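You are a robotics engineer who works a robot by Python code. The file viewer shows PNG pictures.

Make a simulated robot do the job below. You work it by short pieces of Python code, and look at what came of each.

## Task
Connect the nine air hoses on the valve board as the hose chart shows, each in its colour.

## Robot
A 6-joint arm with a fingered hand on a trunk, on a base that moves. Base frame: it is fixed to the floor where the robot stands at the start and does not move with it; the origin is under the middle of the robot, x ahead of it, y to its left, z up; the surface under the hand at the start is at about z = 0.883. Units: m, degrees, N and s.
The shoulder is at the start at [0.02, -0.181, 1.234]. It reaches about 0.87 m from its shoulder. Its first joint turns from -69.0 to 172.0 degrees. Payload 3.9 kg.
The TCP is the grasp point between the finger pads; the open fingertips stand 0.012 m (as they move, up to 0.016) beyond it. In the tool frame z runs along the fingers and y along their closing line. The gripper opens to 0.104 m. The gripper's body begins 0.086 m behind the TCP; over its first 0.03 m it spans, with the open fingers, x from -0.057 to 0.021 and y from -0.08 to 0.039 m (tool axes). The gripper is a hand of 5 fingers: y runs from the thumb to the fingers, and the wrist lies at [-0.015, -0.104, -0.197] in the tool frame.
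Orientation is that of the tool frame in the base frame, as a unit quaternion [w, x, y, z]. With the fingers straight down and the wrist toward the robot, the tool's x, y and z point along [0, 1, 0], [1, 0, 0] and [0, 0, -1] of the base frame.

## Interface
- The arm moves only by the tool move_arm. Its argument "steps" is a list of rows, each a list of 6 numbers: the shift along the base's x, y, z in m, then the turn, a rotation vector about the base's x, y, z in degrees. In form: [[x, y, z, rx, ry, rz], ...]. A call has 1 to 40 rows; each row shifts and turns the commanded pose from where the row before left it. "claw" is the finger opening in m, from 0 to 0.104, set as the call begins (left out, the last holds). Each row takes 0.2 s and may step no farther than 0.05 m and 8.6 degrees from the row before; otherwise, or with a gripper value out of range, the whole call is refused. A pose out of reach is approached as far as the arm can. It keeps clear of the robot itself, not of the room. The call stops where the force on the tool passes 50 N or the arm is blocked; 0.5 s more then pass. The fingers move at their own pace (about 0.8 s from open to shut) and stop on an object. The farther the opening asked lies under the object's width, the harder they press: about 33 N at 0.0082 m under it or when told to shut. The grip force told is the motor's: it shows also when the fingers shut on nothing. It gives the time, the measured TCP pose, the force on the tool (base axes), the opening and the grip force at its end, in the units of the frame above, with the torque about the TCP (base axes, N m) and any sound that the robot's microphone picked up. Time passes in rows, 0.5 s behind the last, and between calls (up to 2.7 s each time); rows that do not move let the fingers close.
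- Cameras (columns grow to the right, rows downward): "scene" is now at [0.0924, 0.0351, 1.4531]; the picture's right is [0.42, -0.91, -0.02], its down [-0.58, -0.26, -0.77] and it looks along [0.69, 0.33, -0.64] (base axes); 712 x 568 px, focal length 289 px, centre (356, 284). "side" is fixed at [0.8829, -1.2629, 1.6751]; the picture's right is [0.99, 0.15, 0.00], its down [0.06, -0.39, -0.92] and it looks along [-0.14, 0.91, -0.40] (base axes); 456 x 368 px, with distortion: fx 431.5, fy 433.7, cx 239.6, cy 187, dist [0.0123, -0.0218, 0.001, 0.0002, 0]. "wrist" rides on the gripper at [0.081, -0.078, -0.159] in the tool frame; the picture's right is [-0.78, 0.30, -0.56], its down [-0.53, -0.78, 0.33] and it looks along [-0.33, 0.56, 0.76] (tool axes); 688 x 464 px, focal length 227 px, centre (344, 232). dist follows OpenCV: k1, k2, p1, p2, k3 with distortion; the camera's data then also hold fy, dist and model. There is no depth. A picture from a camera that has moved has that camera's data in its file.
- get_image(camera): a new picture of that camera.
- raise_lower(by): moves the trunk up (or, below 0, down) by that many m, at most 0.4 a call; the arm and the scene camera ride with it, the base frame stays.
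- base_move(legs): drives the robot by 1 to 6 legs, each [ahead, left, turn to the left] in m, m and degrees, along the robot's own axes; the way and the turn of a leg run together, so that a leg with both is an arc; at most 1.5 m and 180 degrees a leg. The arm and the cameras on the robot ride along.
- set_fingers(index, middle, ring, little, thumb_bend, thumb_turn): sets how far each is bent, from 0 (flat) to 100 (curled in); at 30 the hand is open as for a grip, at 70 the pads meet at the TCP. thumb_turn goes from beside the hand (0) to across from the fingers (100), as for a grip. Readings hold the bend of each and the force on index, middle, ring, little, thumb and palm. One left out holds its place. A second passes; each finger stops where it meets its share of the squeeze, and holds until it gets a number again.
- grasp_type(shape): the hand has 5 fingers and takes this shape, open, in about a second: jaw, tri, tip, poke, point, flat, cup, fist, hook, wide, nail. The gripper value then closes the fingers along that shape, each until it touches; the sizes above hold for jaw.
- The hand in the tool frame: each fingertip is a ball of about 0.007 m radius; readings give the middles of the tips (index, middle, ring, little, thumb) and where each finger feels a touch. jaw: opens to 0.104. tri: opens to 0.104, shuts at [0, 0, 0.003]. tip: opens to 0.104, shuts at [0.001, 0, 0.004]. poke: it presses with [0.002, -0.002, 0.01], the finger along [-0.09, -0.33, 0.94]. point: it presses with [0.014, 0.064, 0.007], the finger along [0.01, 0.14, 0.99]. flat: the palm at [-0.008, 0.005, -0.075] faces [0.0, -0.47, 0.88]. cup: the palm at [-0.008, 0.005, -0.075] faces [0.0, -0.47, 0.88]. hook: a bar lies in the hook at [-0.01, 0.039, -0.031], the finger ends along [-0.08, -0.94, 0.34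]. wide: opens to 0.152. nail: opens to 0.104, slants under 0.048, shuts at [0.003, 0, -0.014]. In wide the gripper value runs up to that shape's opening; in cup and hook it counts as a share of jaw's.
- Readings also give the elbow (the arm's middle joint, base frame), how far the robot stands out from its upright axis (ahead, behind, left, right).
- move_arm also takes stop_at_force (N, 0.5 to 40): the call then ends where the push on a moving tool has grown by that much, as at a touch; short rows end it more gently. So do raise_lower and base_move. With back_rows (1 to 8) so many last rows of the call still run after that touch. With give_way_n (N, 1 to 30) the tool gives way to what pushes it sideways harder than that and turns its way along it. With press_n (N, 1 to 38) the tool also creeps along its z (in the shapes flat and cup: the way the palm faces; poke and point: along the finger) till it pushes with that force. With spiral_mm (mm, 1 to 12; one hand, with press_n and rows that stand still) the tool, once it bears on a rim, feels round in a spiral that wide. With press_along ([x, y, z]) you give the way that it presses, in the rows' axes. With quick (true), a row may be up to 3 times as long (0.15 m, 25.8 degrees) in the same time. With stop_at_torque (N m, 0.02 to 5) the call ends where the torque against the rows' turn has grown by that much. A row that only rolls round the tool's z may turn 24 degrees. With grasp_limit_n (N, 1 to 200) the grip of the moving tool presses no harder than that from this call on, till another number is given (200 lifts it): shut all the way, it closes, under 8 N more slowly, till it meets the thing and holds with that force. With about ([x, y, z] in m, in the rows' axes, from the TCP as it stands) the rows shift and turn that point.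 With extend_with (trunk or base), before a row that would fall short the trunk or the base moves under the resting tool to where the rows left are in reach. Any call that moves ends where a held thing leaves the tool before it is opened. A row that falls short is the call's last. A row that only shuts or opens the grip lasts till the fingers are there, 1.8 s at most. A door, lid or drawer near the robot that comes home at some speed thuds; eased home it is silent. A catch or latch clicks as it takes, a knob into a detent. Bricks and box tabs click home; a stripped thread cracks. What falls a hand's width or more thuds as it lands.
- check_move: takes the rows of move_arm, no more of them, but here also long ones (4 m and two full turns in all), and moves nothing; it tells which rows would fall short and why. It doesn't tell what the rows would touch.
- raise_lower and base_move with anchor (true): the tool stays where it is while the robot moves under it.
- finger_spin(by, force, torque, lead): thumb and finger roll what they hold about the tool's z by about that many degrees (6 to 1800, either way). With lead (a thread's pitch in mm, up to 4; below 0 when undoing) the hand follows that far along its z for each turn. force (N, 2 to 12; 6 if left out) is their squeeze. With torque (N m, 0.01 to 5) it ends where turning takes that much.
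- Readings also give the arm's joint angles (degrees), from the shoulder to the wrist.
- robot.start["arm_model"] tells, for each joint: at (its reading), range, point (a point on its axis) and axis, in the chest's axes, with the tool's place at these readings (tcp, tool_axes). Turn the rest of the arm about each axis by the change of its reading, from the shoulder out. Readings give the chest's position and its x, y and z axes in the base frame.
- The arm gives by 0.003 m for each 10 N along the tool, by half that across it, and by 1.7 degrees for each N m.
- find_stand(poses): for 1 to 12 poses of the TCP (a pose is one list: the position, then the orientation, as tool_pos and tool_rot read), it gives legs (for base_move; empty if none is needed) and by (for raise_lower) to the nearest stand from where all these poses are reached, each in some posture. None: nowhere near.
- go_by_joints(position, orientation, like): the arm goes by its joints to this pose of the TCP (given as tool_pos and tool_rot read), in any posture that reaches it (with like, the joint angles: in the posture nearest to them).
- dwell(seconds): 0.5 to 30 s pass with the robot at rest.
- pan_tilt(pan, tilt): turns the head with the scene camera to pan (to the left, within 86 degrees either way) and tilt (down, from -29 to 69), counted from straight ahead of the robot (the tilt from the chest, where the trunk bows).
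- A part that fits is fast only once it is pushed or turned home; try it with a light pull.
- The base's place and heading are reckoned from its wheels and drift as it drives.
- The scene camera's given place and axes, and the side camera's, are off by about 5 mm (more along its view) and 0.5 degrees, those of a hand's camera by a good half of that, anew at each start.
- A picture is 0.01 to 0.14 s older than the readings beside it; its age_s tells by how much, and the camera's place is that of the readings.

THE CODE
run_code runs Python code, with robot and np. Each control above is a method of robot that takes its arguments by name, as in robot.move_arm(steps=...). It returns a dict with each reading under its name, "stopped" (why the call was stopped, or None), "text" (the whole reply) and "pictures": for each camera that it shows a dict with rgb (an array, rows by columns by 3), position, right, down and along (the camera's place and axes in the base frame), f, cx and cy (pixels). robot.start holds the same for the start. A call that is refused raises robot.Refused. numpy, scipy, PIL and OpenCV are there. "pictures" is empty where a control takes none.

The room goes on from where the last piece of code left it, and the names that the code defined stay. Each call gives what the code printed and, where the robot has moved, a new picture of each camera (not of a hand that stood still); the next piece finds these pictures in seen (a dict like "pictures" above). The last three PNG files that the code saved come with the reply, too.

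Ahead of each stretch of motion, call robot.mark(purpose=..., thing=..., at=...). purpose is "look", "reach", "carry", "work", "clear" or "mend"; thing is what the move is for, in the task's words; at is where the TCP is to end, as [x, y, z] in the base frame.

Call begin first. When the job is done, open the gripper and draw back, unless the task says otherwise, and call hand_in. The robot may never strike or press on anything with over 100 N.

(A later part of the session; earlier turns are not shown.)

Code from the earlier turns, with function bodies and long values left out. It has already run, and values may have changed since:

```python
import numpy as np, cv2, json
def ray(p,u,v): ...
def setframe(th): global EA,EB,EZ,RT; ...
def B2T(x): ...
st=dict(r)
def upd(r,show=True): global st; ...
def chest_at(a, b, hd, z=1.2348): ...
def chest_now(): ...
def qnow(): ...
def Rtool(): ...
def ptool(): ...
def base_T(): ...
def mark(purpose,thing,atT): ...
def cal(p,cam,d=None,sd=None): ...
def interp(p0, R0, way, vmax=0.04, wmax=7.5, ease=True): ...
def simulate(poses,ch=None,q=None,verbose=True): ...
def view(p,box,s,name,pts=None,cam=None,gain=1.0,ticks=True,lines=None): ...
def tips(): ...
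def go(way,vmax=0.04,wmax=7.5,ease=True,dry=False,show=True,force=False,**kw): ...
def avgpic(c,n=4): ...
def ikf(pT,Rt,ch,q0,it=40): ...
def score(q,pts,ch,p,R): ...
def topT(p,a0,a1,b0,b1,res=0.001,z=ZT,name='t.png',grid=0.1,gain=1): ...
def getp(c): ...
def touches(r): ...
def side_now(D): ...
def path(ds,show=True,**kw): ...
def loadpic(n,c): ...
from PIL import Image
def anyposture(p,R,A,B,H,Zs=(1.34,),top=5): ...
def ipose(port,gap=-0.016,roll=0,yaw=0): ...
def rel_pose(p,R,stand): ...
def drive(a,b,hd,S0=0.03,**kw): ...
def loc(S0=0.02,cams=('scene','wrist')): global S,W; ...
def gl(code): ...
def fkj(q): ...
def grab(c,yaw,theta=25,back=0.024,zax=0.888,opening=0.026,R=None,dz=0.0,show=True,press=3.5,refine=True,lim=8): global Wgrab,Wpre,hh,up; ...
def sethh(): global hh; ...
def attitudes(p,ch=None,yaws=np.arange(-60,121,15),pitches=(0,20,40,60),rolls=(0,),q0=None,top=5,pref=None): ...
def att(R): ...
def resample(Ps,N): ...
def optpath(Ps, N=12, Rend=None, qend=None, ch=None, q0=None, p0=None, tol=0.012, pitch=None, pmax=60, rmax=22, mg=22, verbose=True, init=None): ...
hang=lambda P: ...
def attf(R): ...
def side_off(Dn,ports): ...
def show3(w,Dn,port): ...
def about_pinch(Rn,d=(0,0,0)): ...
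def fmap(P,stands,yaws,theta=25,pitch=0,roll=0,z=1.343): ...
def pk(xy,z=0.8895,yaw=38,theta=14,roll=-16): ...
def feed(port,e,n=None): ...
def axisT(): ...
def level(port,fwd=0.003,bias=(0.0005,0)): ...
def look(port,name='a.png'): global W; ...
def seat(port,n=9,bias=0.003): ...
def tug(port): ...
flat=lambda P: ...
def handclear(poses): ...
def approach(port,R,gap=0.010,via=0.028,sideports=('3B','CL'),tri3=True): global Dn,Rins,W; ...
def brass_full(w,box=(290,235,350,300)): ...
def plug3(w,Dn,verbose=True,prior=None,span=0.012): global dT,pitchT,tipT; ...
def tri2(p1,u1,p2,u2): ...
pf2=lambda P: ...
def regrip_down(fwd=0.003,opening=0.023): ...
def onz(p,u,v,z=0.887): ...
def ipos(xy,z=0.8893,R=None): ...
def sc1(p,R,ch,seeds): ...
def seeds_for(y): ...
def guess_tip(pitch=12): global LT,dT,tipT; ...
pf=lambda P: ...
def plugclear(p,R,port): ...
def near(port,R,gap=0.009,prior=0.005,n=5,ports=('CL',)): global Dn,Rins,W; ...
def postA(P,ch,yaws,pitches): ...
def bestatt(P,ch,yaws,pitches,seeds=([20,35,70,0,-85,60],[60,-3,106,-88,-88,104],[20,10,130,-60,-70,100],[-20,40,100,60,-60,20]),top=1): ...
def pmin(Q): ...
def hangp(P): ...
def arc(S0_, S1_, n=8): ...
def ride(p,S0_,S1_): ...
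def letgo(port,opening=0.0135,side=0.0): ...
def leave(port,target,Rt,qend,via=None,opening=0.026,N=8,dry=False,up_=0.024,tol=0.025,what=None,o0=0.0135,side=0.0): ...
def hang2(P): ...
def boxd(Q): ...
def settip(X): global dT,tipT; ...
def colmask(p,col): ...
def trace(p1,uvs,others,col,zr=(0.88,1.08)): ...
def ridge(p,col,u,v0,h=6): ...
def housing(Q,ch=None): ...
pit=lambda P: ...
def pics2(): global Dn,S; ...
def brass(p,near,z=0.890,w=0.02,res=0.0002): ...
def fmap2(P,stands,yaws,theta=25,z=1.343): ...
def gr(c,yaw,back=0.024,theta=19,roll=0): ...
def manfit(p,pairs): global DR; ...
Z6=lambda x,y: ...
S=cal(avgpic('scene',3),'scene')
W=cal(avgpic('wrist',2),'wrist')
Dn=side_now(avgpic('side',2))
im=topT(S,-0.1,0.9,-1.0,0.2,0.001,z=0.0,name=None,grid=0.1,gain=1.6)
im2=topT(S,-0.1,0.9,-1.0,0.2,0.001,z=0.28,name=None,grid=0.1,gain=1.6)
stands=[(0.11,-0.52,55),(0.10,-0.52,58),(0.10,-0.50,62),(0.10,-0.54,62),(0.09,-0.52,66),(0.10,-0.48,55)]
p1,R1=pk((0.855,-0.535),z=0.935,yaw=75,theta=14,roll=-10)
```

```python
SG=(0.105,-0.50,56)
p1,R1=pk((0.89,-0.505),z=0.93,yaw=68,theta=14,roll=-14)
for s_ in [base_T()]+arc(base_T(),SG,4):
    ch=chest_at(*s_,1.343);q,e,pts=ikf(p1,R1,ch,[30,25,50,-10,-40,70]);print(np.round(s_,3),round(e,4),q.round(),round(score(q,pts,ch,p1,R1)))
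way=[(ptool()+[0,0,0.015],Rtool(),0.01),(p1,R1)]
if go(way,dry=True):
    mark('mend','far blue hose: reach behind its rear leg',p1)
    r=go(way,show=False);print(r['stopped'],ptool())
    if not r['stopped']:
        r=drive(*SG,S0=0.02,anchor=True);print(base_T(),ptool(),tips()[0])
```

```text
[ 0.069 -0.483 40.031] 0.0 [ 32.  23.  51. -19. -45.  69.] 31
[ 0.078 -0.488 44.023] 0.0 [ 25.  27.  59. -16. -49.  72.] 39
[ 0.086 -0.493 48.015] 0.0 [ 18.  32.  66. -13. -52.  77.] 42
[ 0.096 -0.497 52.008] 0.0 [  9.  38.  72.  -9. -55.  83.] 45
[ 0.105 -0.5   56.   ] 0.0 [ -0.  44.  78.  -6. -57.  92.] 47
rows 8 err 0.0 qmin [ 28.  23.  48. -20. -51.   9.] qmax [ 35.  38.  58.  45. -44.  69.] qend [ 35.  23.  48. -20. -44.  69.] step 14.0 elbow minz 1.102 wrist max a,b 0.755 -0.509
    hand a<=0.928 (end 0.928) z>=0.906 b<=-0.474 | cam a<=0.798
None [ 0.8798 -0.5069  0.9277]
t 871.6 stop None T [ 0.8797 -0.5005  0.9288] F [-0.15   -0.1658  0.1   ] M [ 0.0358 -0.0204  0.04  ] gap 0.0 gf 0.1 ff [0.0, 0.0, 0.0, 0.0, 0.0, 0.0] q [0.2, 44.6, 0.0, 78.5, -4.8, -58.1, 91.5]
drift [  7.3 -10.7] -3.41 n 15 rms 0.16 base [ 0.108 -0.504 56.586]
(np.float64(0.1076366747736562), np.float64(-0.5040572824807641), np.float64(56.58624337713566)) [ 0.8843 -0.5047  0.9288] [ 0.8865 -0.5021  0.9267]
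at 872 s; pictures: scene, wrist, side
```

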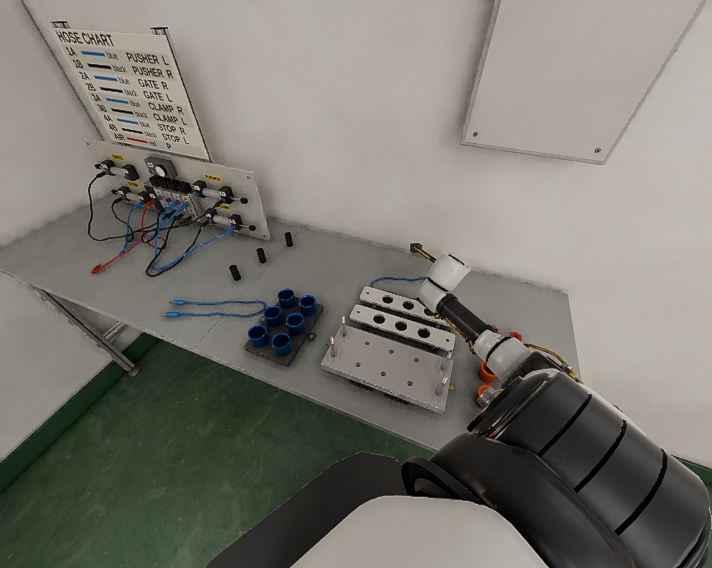

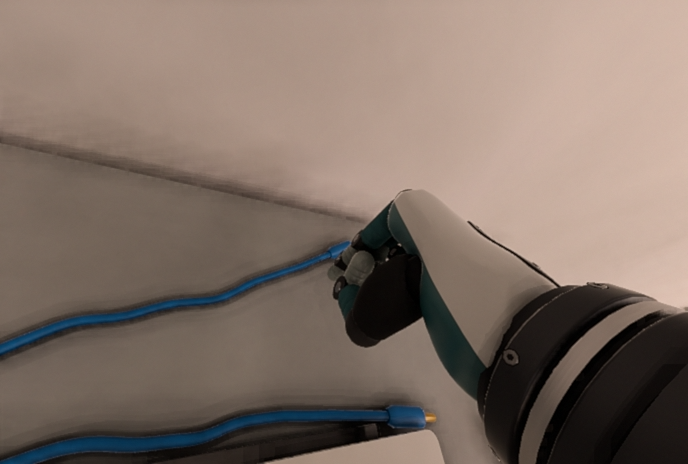

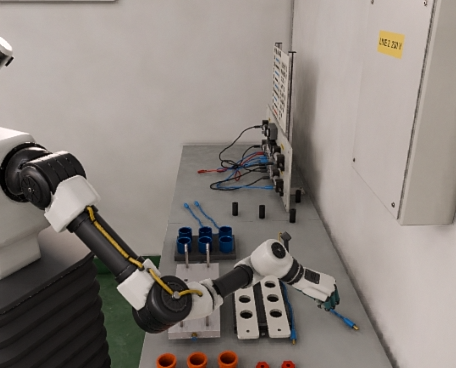

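```python
print(st['fingertips'],st['bend'],p1)
im=topT(W,0.76,1.02,-0.62,-0.36,0.0003,z=0.884,name='a.png',grid=0.02,gain=1.6)
```

```text
[[0.0026, 0.0006, 0.003], [-0.0086, -0.0043, -0.0462], [-0.0245, -0.0068, -0.0548], [-0.0376, -0.0094, -0.0622], [0.0059, -0.0029, -0.0407]] [71.0, 93.0, 95.0, 96.0, 100.0, 100.0] [ 0.8842 -0.5066  0.932 ]
at 872 s; pictures: a.png
```

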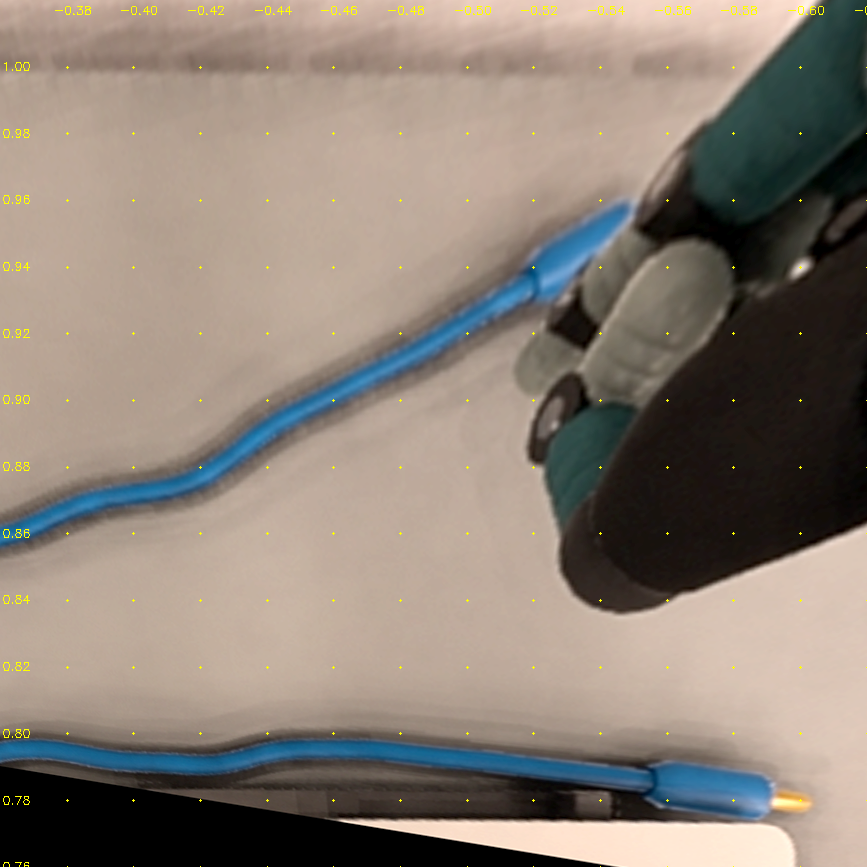

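```python
FT=np.array(st['fingertips'][0])
pa,Ra=pk((0.935,-0.503),z=0.912,yaw=62,theta=14,roll=-16);pb,Rb=pk((0.943,-0.503),z=0.8885,yaw=62,theta=14,roll=-16)
pc,Rc=pk((0.878,-0.514),z=0.8885,yaw=55,theta=14,roll=-14)
kn=np.array([[0.018,0.041,-0.045],[0.023,0.041,-0.095],[-0.058,0.041,-0.05],[0.0,-0.055,-0.04]])
print((pb+kn@Rb.T).round(3))
way=[(pa,Ra,0.015),(pb+[0,0,0.008],Rb,0.004),(pb,Rb)]
if go(way,dry=True):
    mark('mend','far blue hose: fingertip behind its rear leg',pb)
    r=go(way,vmax=0.02);print(tips()[0])
    W=getp('wrist');topT(W,0.80,1.02,-0.62,-0.40,0.0003,z=0.884,name='a.png',grid=0.02,gain=1.6)
```

```text
[[ 0.967 -0.512  0.948]
 [ 0.951 -0.512  0.996]
 [ 0.935 -0.58   0.935]
 [ 0.88  -0.484  0.913]]
rows 10 err 0.0 qmin [  3.  36.  46. -21. -57.  90.] qmax [ 21.  43.  76.  -6. -45.  93.] qend [ 21.  36.  46. -21. -45.  93.] step 6.0 elbow minz 1.097 wrist max a,b 0.777 -0.489
    hand a<=0.980 (end 0.980) z>=0.890 b<=-0.464 | cam a<=0.859
rows 10 err 0.0 qmin [  3.  36.  46. -21. -57.  90.] qmax [ 21.  43.  76.  -6. -45.  93.] qend [ 21.  36.  46. -21. -45.  93.] step 6.0 elbow minz 1.097 wrist max a,b 0.777 -0.489
    hand a<=0.980 (end 0.980) z>=0.890 b<=-0.464 | cam a<=0.859
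t 874.0 stop None T [ 0.9417 -0.5052  0.8901] F [-0.4122  0.0114  0.3   ] M [0.0027 0.0096 0.01  ] gap 0.0 gf 0.0 ff [0.0, 0.0, 0.0, 0.0, 0.1, 0.0] q [19.9, 36.1, 0.0, 47.3, -20.8, -46.1, 93.4]
{"joints allow a turn about the tool's z of": [30.0, -50.0]}
[ 0.9443 -0.5029  0.8881]
at 874 s; pictures: scene, wrist, side, a.png
```

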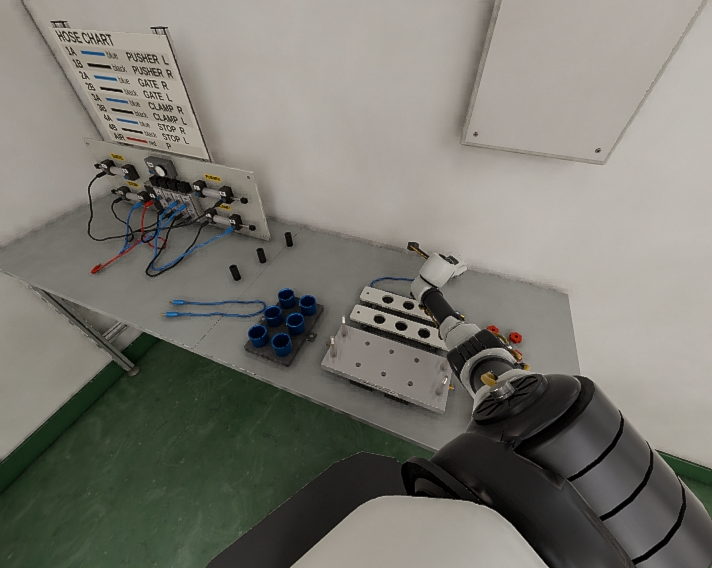

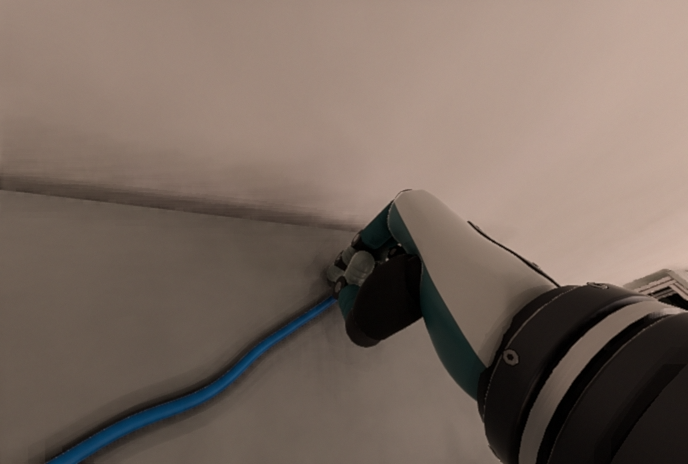

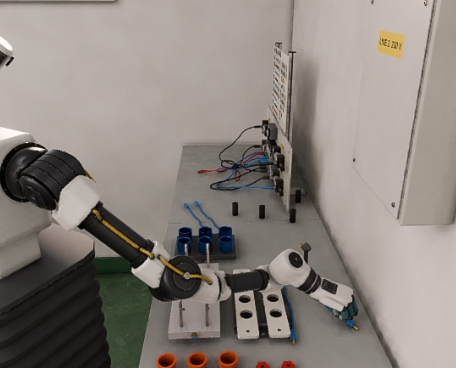

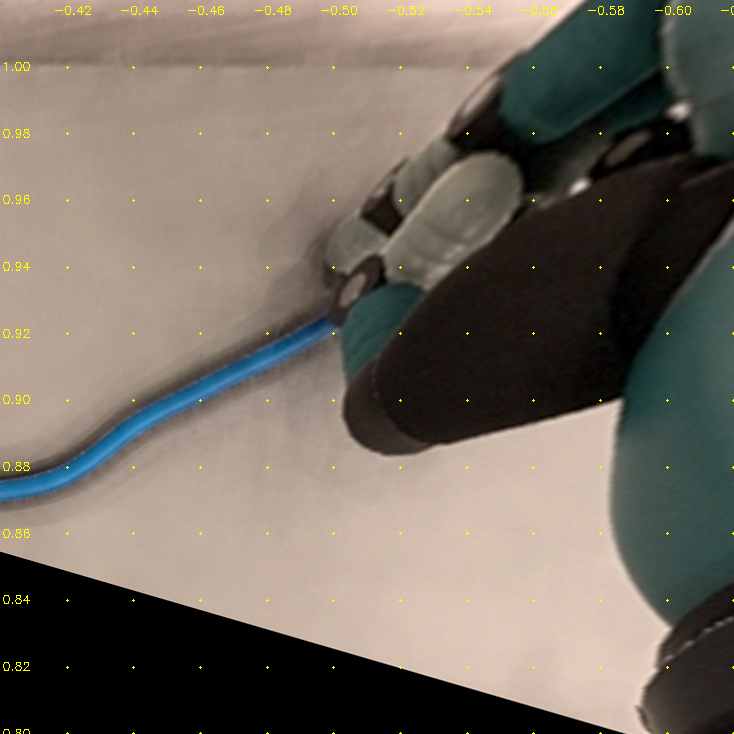

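```python
pc,Rc=pk((0.880,-0.514),z=0.8883,yaw=56,theta=14,roll=-15)
mark('mend','far blue hose: draw its rear plug off the wall',pc)
r=go([(pc,Rc)],vmax=0.010);print(tips()[0],touches(r))
W=getp('wrist');Dn=side_now(avgpic('side',3))
a=topT(W,0.78,1.0,-0.62,-0.40,0.0003,z=0.884,name=None,grid=0.02,gain=1.6);b=topT(Dn,0.78,1.0,-0.62,-0.40,0.0003,z=0.887,name=None,grid=0.02,gain=1.3)
Image.fromarray(np.hstack([a,b])).save('a.png')
```

```text
rows 9 err 0.0 qmin [  7.  36.  47. -21. -62.  93.] qmax [ 20.  36.  68. -18. -46. 100.] qend [  7.  36.  68. -18. -62. 100.] step 3.0 elbow minz 1.078 wrist max a,b 0.776 -0.484
    hand a<=0.978 (end 0.914) z>=0.890 b<=-0.464 | cam a<=0.859
t 875.7 stop stopped in row 7: the arm was blocked (forearm on something outside); the commanded pose is now the measured one T [ 0.913  -0.512   0.9015] F [-1.3753  0.2805 -0.1   ] M [-0.0697 -0.0636 -0.03  ] gap 0.0 gf 0.1 ff [0.0, 0.0, 0.0, 0.0, 0.0, 0.0] q [11.8, 37.1, 0.0, 61.0, -18.5, -56.0, 96.9]
{"joints allow a turn about the tool's z of": [60.0, -60.0], 'the forearm leant on something, up to 45 N': '', 'hardest press of base, trunk or arm so far': '40 N', 'stops so far': 1, 'stopped in row 7': 'the arm was blocked (forearm on something outside); the commanded pose is now the measured one'}
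[ 0.9157 -0.5098  0.8995] []
at 876 s; hardest press of base, trunk or arm so far: 40 N; pictures: scene, wrist, side, a.png
```

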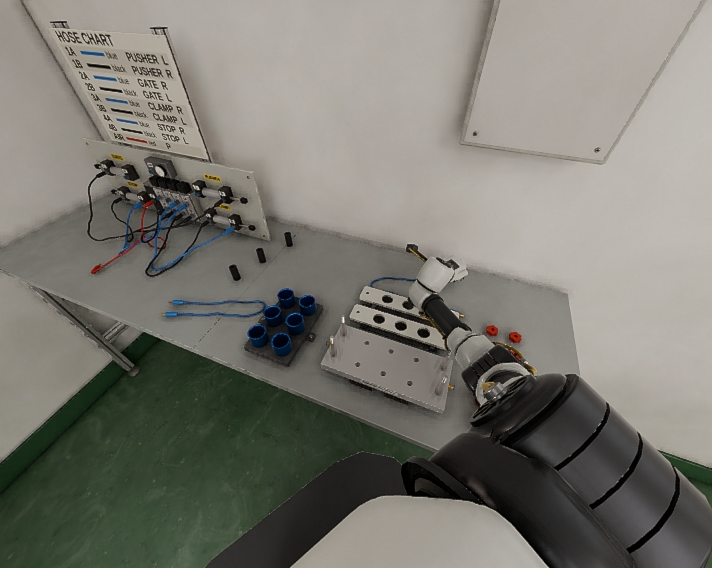

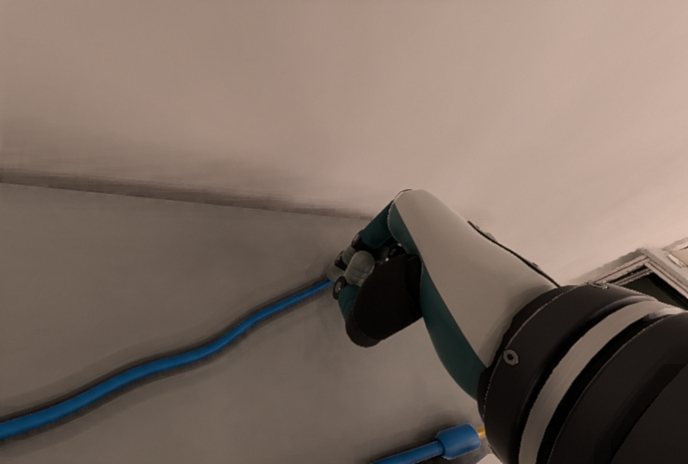

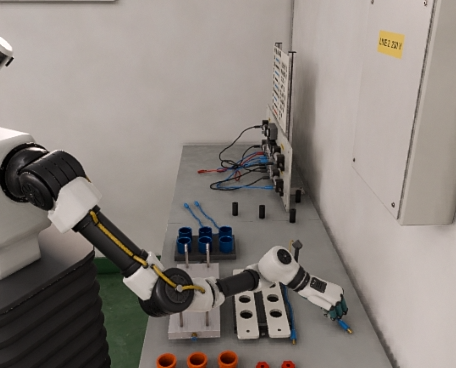

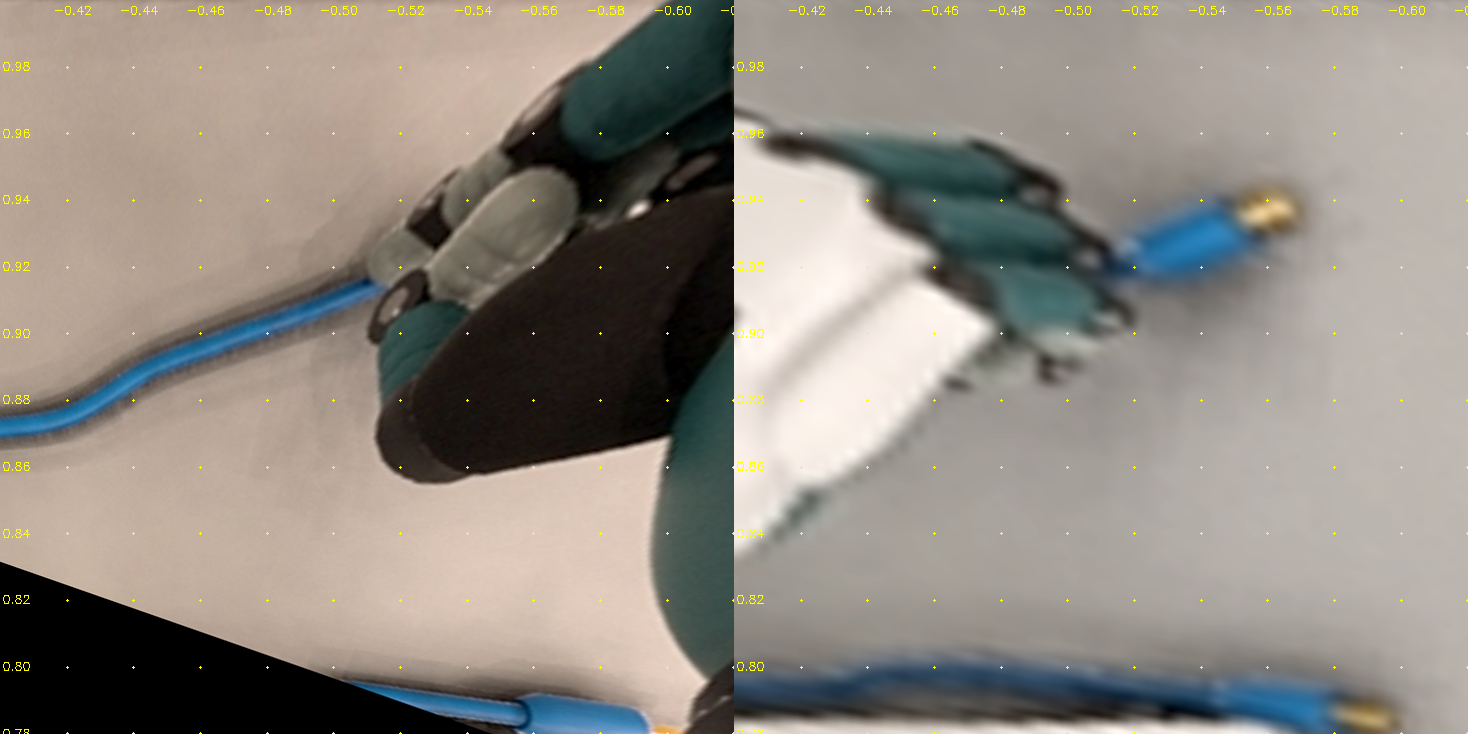

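```python
print(st['text'])
q=qnow();cp,C=chest_now();_,_,pts,axs=fkj(q);P=pts@C.T+cp;print(P.round(3));print((axs@C.T).round(2));print(B2T(st['elbow']))
S=cal(avgpic('scene',3),'scene')
a=view(Dn,(130,230,310,368),7,None,gain=1.2,pts=list(P));Image.fromarray(a).save('a.png')
b=view(S,(300,250,560,450),5,None,gain=1.2,pts=list(P));Image.fromarray(b).save('b.png')
```

```text
time_s: 875.7
tool_pos: [1.0092, -0.2371, 0.9015]
tool_rot: [0.035, 0.772, 0.608, 0.184]
wrist_force: [-1.4, -0.1, -0.1]
torque: [-0.05, -0.08, -0.03]
finger_gap: 0.0
grip_force: 0.1
shape: poke
bend: [71.0, 93.0, 95.0, 96.0, 100.0, 100.0]
finger forces: [0.0, 0.0, 0.0, 0.0, 0.0, 0.0]
fingertips: [[0.0026, 0.0006, 0.003], [-0.0086, -0.0043, -0.0462], [-0.0245, -0.0068, -0.0548], [-0.0376, -0.0094, -0.0622], [0.0059, -0.0029, -0.0407]]
joint angles: [11.8, 37.1, 0.0, 61.0, -18.5, -56.0, 96.9]
elbow: [0.6229, -0.4729, 1.0922]
joints allow a turn about the tool's z of: [60.0, -60.0]
the forearm leant on something, up to 45 N
trunk travel left (down, up): [-0.444, 0.013]
robot x, y, heading: [0.2309, -0.4464, 72.1]
stands out: [0.447, 0.303, 0.288, 0.712]
chest position: [0.2279, -0.4767, 1.3404]
chest axes: [[0.305, 0.9523, -0.0006], [-0.9523, 0.305, 0.0045], [0.0044, -0.0008, 1.0]]
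head pan, tilt: [-35.1, 45.0]
hardest press of base, trunk or arm so far: 40 N
stops so far: 1
stopped in row 7: the arm was blocked (forearm on something outside); the commanded pose is now the measured one
[[ 0.208 -0.561  1.341]
 [ 0.266 -0.6    1.341]
 [ 0.479 -0.639  1.088]
 [ 0.56  -0.596  1.045]
 [ 0.746 -0.489  1.054]
 [ 0.789 -0.502  1.023]]
[[ 0.84 -0.55 -0.  ]
 [-0.54 -0.82 -0.21]
 [ 0.6  -0.54  0.59]
 [ 0.76  0.62 -0.2 ]
 [ 0.49 -0.34  0.81]
 [ 0.78 -0.24 -0.57]]
[ 0.4775 -0.6351  1.0922]
at 876 s; hardest press of base, trunk or arm so far: 40 N; pictures: a.png, b.png
```

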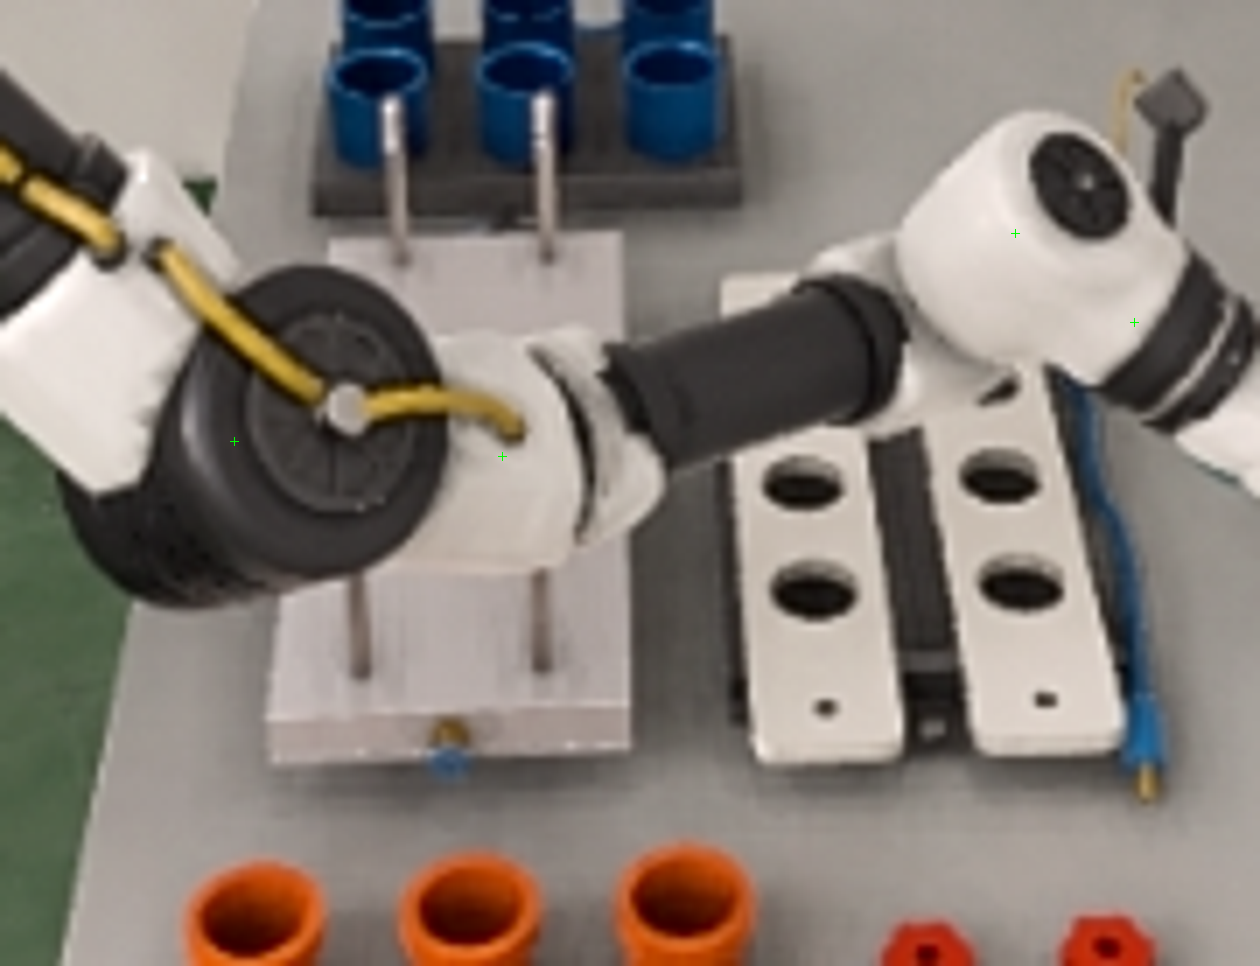

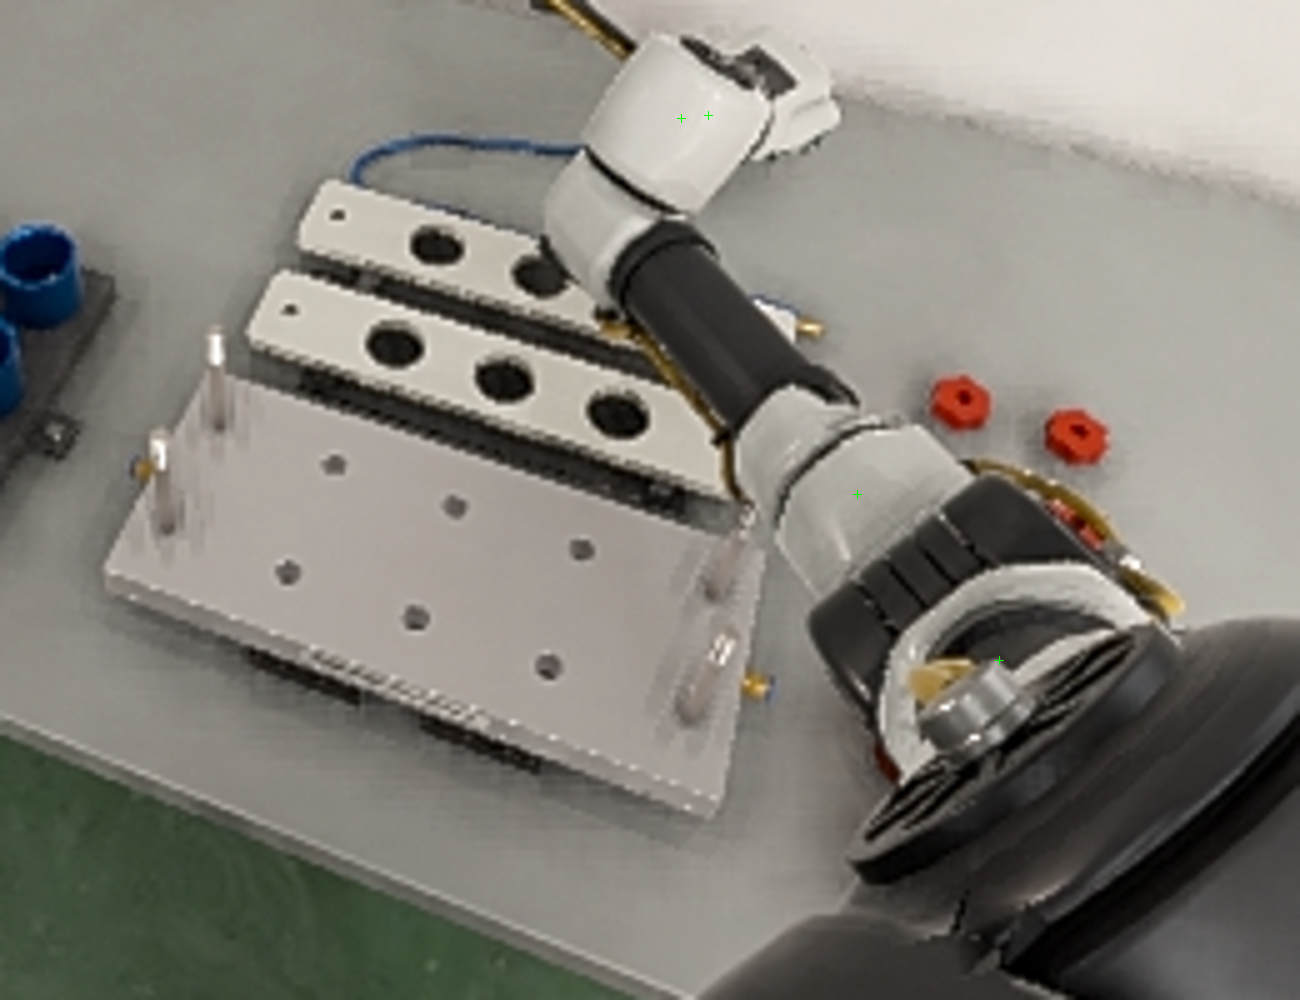

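```python
for u1,u2 in (((332,337),(186,244)),((343,316.4),(207.6,243.6))): print(tri2(S,u1,Dn,u2))
zt=1.0
for u in ((444.4,377),(449.6,352.4),(332,337),(343,316.4)):
    o,d=ray(S,*u);print([B2T(o+d*(z-o[2])/d[2]).round(3) for z in (0.99,1.0)])
for u in ((438,393),(443,369),(333.5,355.5),(344,335)):
    o,d=ray(S,*u);print('foot',[B2T(o+d*(z-o[2])/d[2]).round(3) for z in (0.925,0.935)])
topT(S,0.4,0.85,-0.8,-0.2,0.0006,z=0.925,name='a.png',grid=0.05,gain=1.3);
```

```text
(array([ 0.5053, -0.306 ,  1.0091]), np.float64(0.0038412369745690696))
(array([ 0.5693, -0.3057,  1.0077]), np.float64(0.003999952475075469))
[array([ 0.51 , -0.562,  0.99 ]), array([ 0.504, -0.56 ,  1.   ])]
[array([ 0.573, -0.563,  0.99 ]), array([ 0.567, -0.562,  1.   ])]
[array([ 0.514, -0.301,  0.99 ]), array([ 0.509, -0.304,  1.   ])]
[array([ 0.579, -0.301,  0.99 ]), array([ 0.572, -0.304,  1.   ])]
foot [array([ 0.504, -0.563,  0.925]), array([ 0.499, -0.562,  0.935])]
foot [array([ 0.567, -0.564,  0.925]), array([ 0.561, -0.562,  0.935])]
foot [array([ 0.505, -0.305,  0.925]), array([ 0.5  , -0.308,  0.935])]
foot [array([ 0.57 , -0.306,  0.925]), array([ 0.564, -0.309,  0.935])]
at 876 s; hardest press of base, trunk or arm so far: 40 N; pictures: a.png
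```

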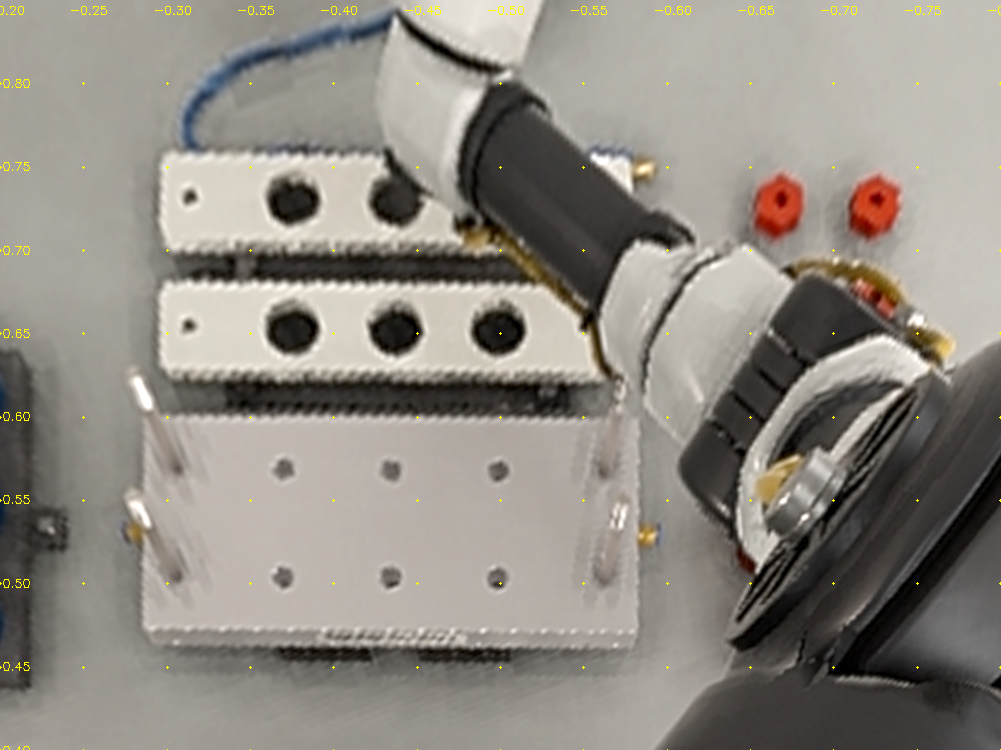

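```python
STUD=np.array([[a,b,1.008] for a in (0.503,0.567) for b in (-0.305,-0.562)])
def segd(X,A,B):
    d=B-A;t=np.clip((X-A)@d/(d@d),0,1);return np.linalg.norm(X-(A+t[:,None]*d),axis=1).min()
def studc(q,ch=None):
    cp,C=ch or chest_now();_,_,pts,axs=fkj(q);P=pts@C.T+cp;ax=axs@C.T
    return min(segd(STUD,P[2],P[3])-0.05,segd(STUD,P[3],P[4])-0.048,segd(STUD,P[2]-0.05*ax[2],P[2]+0.05*ax[2])-0.062,segd(STUD,P[1],P[2])-0.06)
ch=chest_now();print('now',studc(qnow()))
for y in (70,85,100):
  for th,ro in ((14,-8),(14,0),(5,-8),(5,0),(22,-4)):
    row=[]
    for xy in ((0.936,-0.507),(0.885,-0.515)):
        p,R=pk(xy,z=0.8883,yaw=y,theta=th,roll=ro);q,e,pts=ikf(p,R,ch,[12,40,60,0,-40,70])
        row.append('.' if e>2e-3 else (round(score(q,pts,ch,p,R)),round(studc(q),3),q.round().astype(int).tolist(),round((p+kn@R.T)[:,0].max(),3)))
    print(y,th,ro,*row)
for a in (0.87,0.885,0.90):
  for py in (-70,-80,-90):
    p,R=gr((a,-0.565),py);q,e,pts=ikf(p,R,ch,[12,50,60,60,-40,10]);print('grasp',a,py,'.' if e>2e-3 else (round(score(q,pts,ch,p,R)),round(studc(q),3),q.round().astype(int).tolist()),handclear([(p,R)])[0][:14])
```

```text
now -0.0017842956576364713
70 14 -8 (32, np.float64(0.021), [18, 40, 52, 0, -45, 76], np.float64(0.968)) (42, np.float64(0.036), [2, 43, 71, 1, -52, 87], np.float64(0.917))
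70 14 0 (28, np.float64(0.028), [23, 42, 48, 12, -49, 67], np.float64(0.975)) (45, np.float64(0.054), [5, 46, 70, 14, -55, 80], np.float64(0.924))
70 5 -8 (26, np.float64(0.02), [25, 37, 46, -6, -51, 71], np.float64(0.971)) (47, np.float64(0.017), [9, 40, 67, -3, -61, 78], np.float64(0.92))
70 5 0 (19, np.float64(0.042), [32, 39, 39, 3, -53, 61], np.float64(0.978)) (45, np.float64(0.032), [13, 42, 65, 8, -64, 71], np.float64(0.927))
70 22 -4 (30, np.float64(0.037), [14, 43, 54, 11, -40, 77], np.float64(0.969)) (35, np.float64(0.06), [-3, 47, 73, 9, -45, 92], np.float64(0.918))
85 14 -8 (26, np.float64(0.041), [14, 44, 54, 17, -36, 56], np.float64(0.969)) (30, np.float64(0.069), [-3, 49, 72, 12, -40, 74], np.float64(0.918))
85 14 0 (28, np.float64(0.04), [22, 45, 48, 28, -43, 45], np.float64(0.977)) (36, np.float64(0.081), [2, 50, 70, 26, -46, 63], np.float64(0.926))
85 5 -8 (31, np.float64(0.025), [19, 41, 51, 7, -43, 55], np.float64(0.97)) (40, np.float64(0.047), [3, 45, 71, 7, -50, 67], np.float64(0.919))
85 5 0 (24, np.float64(0.037), [28, 42, 44, 16, -48, 43], np.float64(0.977)) (45, np.float64(0.057), [8, 46, 68, 18, -55, 58], np.float64(0.926))
85 22 -4 (23, np.float64(0.052), [14, 47, 53, 33, -33, 50], np.float64(0.972)) (23, np.float64(0.091), [-5, 52, 72, 25, -33, 72], np.float64(0.921))
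100 14 -8 (22, np.float64(0.055), [16, 48, 51, 43, -32, 25], np.float64(0.983)) (20, np.float64(0.098), [-5, 53, 71, 32, -30, 50], np.float64(0.932))
100 14 0 (21, np.float64(0.058), [27, 47, 41, 47, -42, 14], np.float64(0.988)) (30, np.float64(0.104), [2, 53, 67, 44, -40, 39], np.float64(0.937))
100 5 -8 (27, np.float64(0.041), [17, 45, 52, 26, -37, 32], np.float64(0.98)) (29, np.float64(0.077), [-2, 50, 72, 21, -39, 51], np.float64(0.929))
100 5 0 (23, np.float64(0.047), [28, 45, 43, 31, -45, 20], np.float64(0.987)) (38, np.float64(0.082), [5, 50, 68, 32, -48, 40], np.float64(0.936))
100 22 -4 (23, np.float64(0.063), [22, 50, 43, 62, -35, 9], np.float64(0.987)) (19, np.float64(0.117), [-4, 56, 68, 54, -29, 38], np.float64(0.936))
grasp 0.87 -70 (22, np.float64(0.138), [-6, 59, 67, 72, -32, 17]) hand a<=0.924 
grasp 0.87 -80 (21, np.float64(0.124), [-8, 57, 70, 53, -31, 41]) hand a<=0.929 
grasp 0.87 -90 (24, np.float64(0.107), [-8, 54, 71, 37, -34, 61]) hand a<=0.933 
grasp 0.885 -70 (26, np.float64(0.123), [1, 57, 60, 74, -36, 10]) hand a<=0.939 
grasp 0.885 -80 (23, np.float64(0.12), [-2, 55, 65, 56, -33, 33]) hand a<=0.944 
grasp 0.885 -90 (25, np.float64(0.104), [-2, 53, 67, 40, -35, 54]) hand a<=0.948 
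grasp 0.9 -70 (29, np.float64(0.099), [9, 55, 53, 74, -39, 2]) hand a<=0.954 
grasp 0.9 -80 (25, np.float64(0.101), [4, 54, 59, 59, -35, 26]) hand a<=0.959 
grasp 0.9 -90 (25, np.float64(0.095), [3, 52, 61, 42, -35, 47]) hand a<=0.963
at 876 s; hardest press of base, trunk or arm so far: 40 N; pictures: none, as the robot has not moved
```

```python
def studway(way,vmax=0.02):
    poses=interp(ptool(),Rtool(),way,vmax=vmax,wmax=7.5);Q,E=simulate(poses,verbose=False);return np.round([studc(q) for q in Q],3)
pa,Ra=pk((0.922,-0.507),z=0.912,yaw=75,theta=14,roll=-9);pb,Rb=pk((0.936,-0.506),z=0.8883,yaw=88,theta=14,roll=-8)
pc,Rc=pk((0.888,-0.514),z=0.8883,yaw=92,theta=14,roll=-8)
way=[(pa,Ra,0.008),(pb+[0,0,0.012],Rb,0.004),(pb,Rb)]
sw=studway(way);print(sw)
if go(way,dry=True,vmax=0.02) and sw[2:].min()>0.005 and sw.min()>-0.003:
    mark('mend','far blue hose: fingertip behind its rear leg',pb)
    r=go(way,vmax=0.02,show=False);print(r['stopped'],tips()[0],np.array(r['wrist_force'])@RT)
    if not r['stopped']:
        way=[(pc,Rc)];sw=studway(way,0.01);print(sw)
        mark('mend','far blue hose: draw its rear plug off the wall',pc)
        r=go(way,vmax=0.010);print(tips()[0])
W=getp('wrist');Dn=side_now(avgpic('side',3))
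a=topT(W,0.78,1.0,-0.62,-0.40,0.0003,z=0.884,name=None,grid=0.02,gain=1.6);b=topT(Dn,0.78,1.0,-0.62,-0.40,0.0003,z=0.887,name=None,grid=0.02,gain=1.3)
Image.fromarray(np.hstack([a,b])).save('a.png')
```

```text
[0.003 0.021 0.04  0.05  0.052 0.053 0.053 0.051 0.046 0.043]
rows 10 err 0.0 qmin [  9.  38.  54. -16. -54.  51.] qmax [ 14.  46.  64.  21. -35.  94.] qend [ 14.  45.  54.  21. -35.  51.] step 9.0 elbow minz 1.091 wrist max a,b 0.803 -0.494
    hand a<=0.990 (end 0.990) z>=0.898 b<=-0.470 | cam a<=0.842
None [ 0.9377 -0.5026  0.8874] [ 0.8668 -0.2422  1.3   ]
[0.043 0.053 0.063 0.07  0.075 0.08  0.082]
rows 7 err 0.0 qmin [ -4.  45.  54.  21. -35.  51.] qmax [ 14.  50.  71.  21. -34.  63.] qend [ -4.  50.  71.  21. -35.  63.] step 4.0 elbow minz 1.12 wrist max a,b 0.802 -0.566
    hand a<=0.989 (end 0.942) z>=0.897 b<=-0.499 | cam a<=0.840
t 879.9 stop None T [ 0.8867 -0.5187  0.8884] F [ 0.0042 -0.728   3.8   ] M [ 0.0385 -0.0108  0.01  ] gap 0.0 gf 0.1 ff [3.4, 0.1, 0.0, 0.1, 0.0, 0.1] q [-4.8, 51.0, 0.0, 72.2, 20.6, -35.0, 64.9]
{'touch': [[-0.003, 0.0012, 0.009], None, None, None, None], "joints allow a turn about the tool's z of": [90.0, -20.0], 'hardest press of base, trunk or arm so far': '40 N', 'stops so far': 1}
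[ 0.8857 -0.516   0.8853]
at 880 s; hardest press of base, trunk or arm so far: 40 N; pictures: scene, wrist, side, a.png
```

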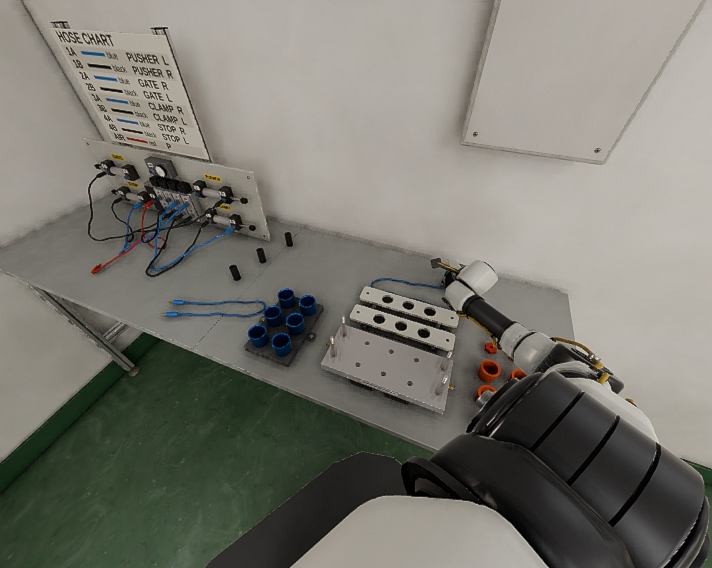

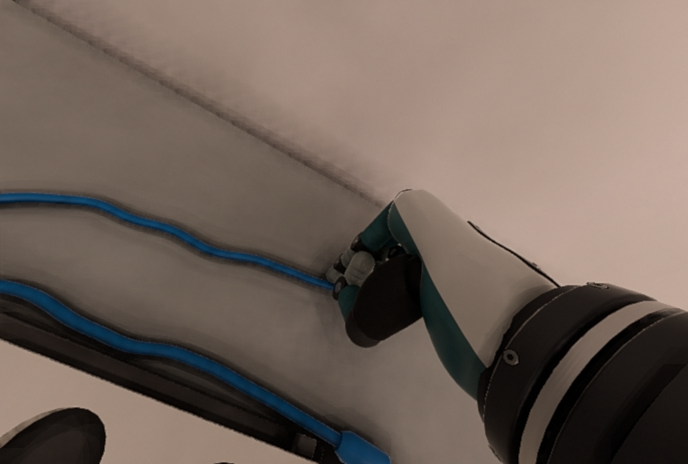

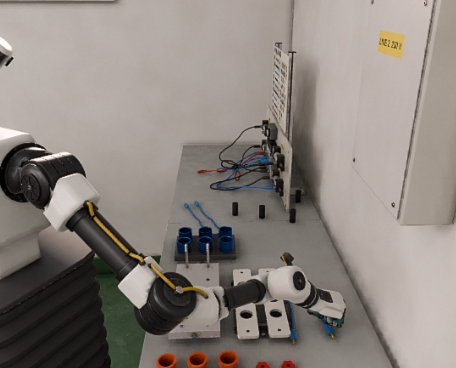

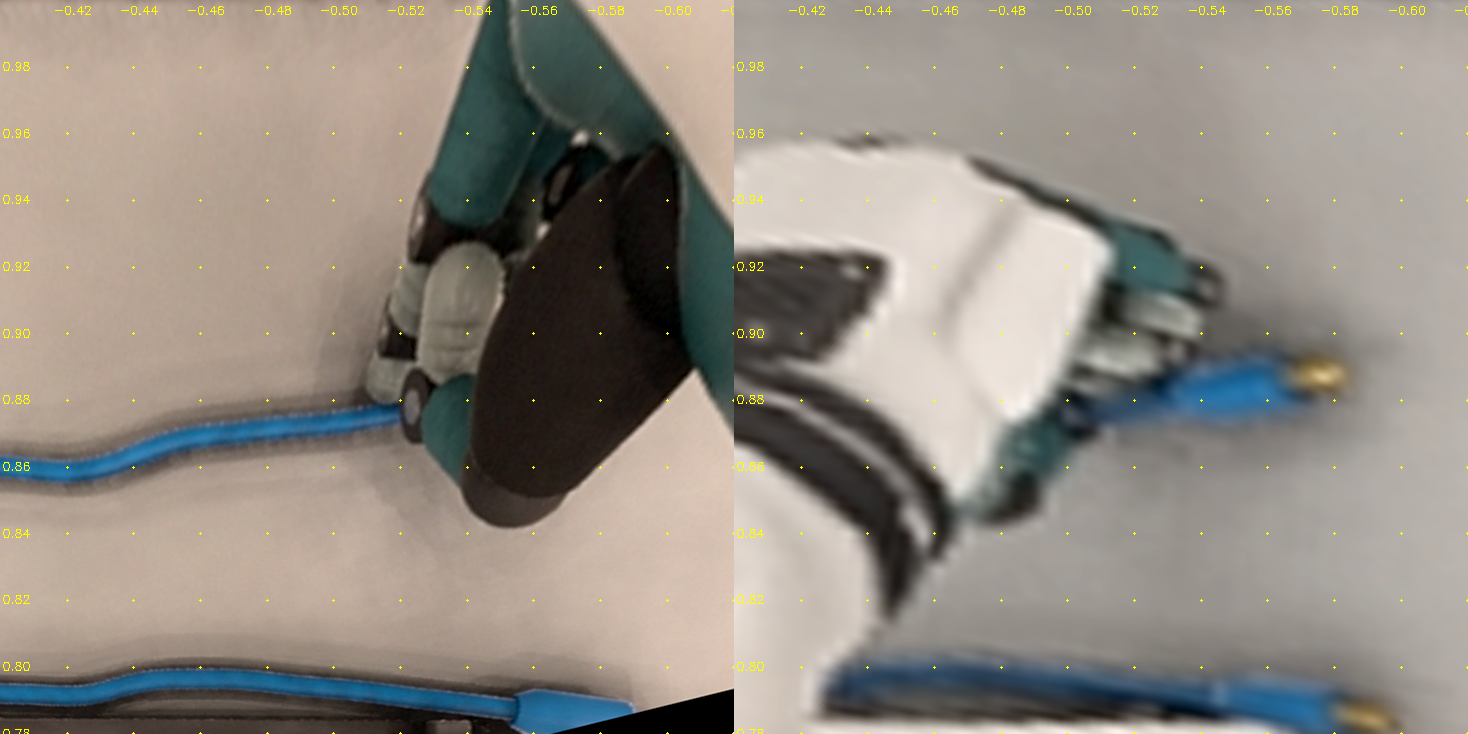

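```python
c=np.array([0.883,-0.583]);py=-80
pg,Rg=gr(c,py,back=0.024,theta=19)
way=[(ptool()+[0.002,0,0.018],Rtool(),0.008),(pg+[0,0,0.058],Rg)];print(studway(way))
mark('reach','far blue hose: rear plug',pg)
r=go(way,vmax=0.025)
if not r['stopped'] and ptool()[2]>0.925:
    r=upd(robot.grasp_type(shape='nail'))
    r=path([[0,0,-0.005]]*4,claw=0.026,grasp_limit_n=8);print(tips()[[0,4]])
    W=getp('wrist');a=topT(W,0.82,0.94,-0.62,-0.50,0.00015,z=0.887,name='a.png',grid=0.01,gain=1.6)
```

```text
[0.083 0.087 0.094 0.116 0.149 0.177 0.185]
rows 6 err 0.0 qmin [-19.  50.  71.  21. -36.  49.] qmax [ -3.  71.  76.  62. -27.  64.] qend [-19.  71.  76.  62. -27.  49.] step 18.0 elbow minz 1.129 wrist max a,b 0.79 -0.585
    hand a<=0.944 (end 0.942) z>=0.898 b<=-0.510 | cam a<=0.806
t 882.6 stop None T [ 0.8774 -0.5565  0.9338] F [ 0.5396 -0.67   -0.4   ] M [ 0.0262 -0.0177  0.    ] gap 0.0 gf 0.1 ff [0.0, 0.0, 0.1, 0.0, 0.0, 0.0] q [-24.2, 73.5, 0.0, 78.3, 60.7, -23.1, 54.5]
{"joints allow a turn about the tool's z of": [100.0, 0.0], 'hardest press of base, trunk or arm so far': '40 N', 'stops so far': 1}
t 883.5 stop None T [ 0.8776 -0.5566  0.9339] F [-0.3428 -0.1119  0.9   ] M [-0.0246 -0.0139  0.01  ] gap 0.0941 gf 0.0 ff [0.0, 0.1, 0.0, 0.1, 0.0, 0.0] q [-24.2, 73.5, 0.0, 78.3, 60.7, -23.1, 54.5]
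{'hardest press of base, trunk or arm so far': '40 N', 'stops so far': 1}
t 884.9 stop None T [ 0.8791 -0.5538  0.914 ] F [-0.2464 -0.1388  0.1   ] M [-0.0011 -0.0412  0.02  ] gap 0.0347 gf 0.1 ff [0.0, 0.1, 0.0, 0.0, 0.0, 0.1] q [-16.3, 66.8, 0.0, 74.5, 60.3, -27.5, 45.7]
{"joints allow a turn about the tool's z of": [90.0, 0.0], 'hardest press of base, trunk or arm so far': '40 N', 'stops so far': 1}
[[ 0.9003 -0.5524  0.9275]
 [ 0.8543 -0.5624  0.9275]]
at 885 s; hardest press of base, trunk or arm so far: 40 N; pictures: scene, wrist, side, a.png
```

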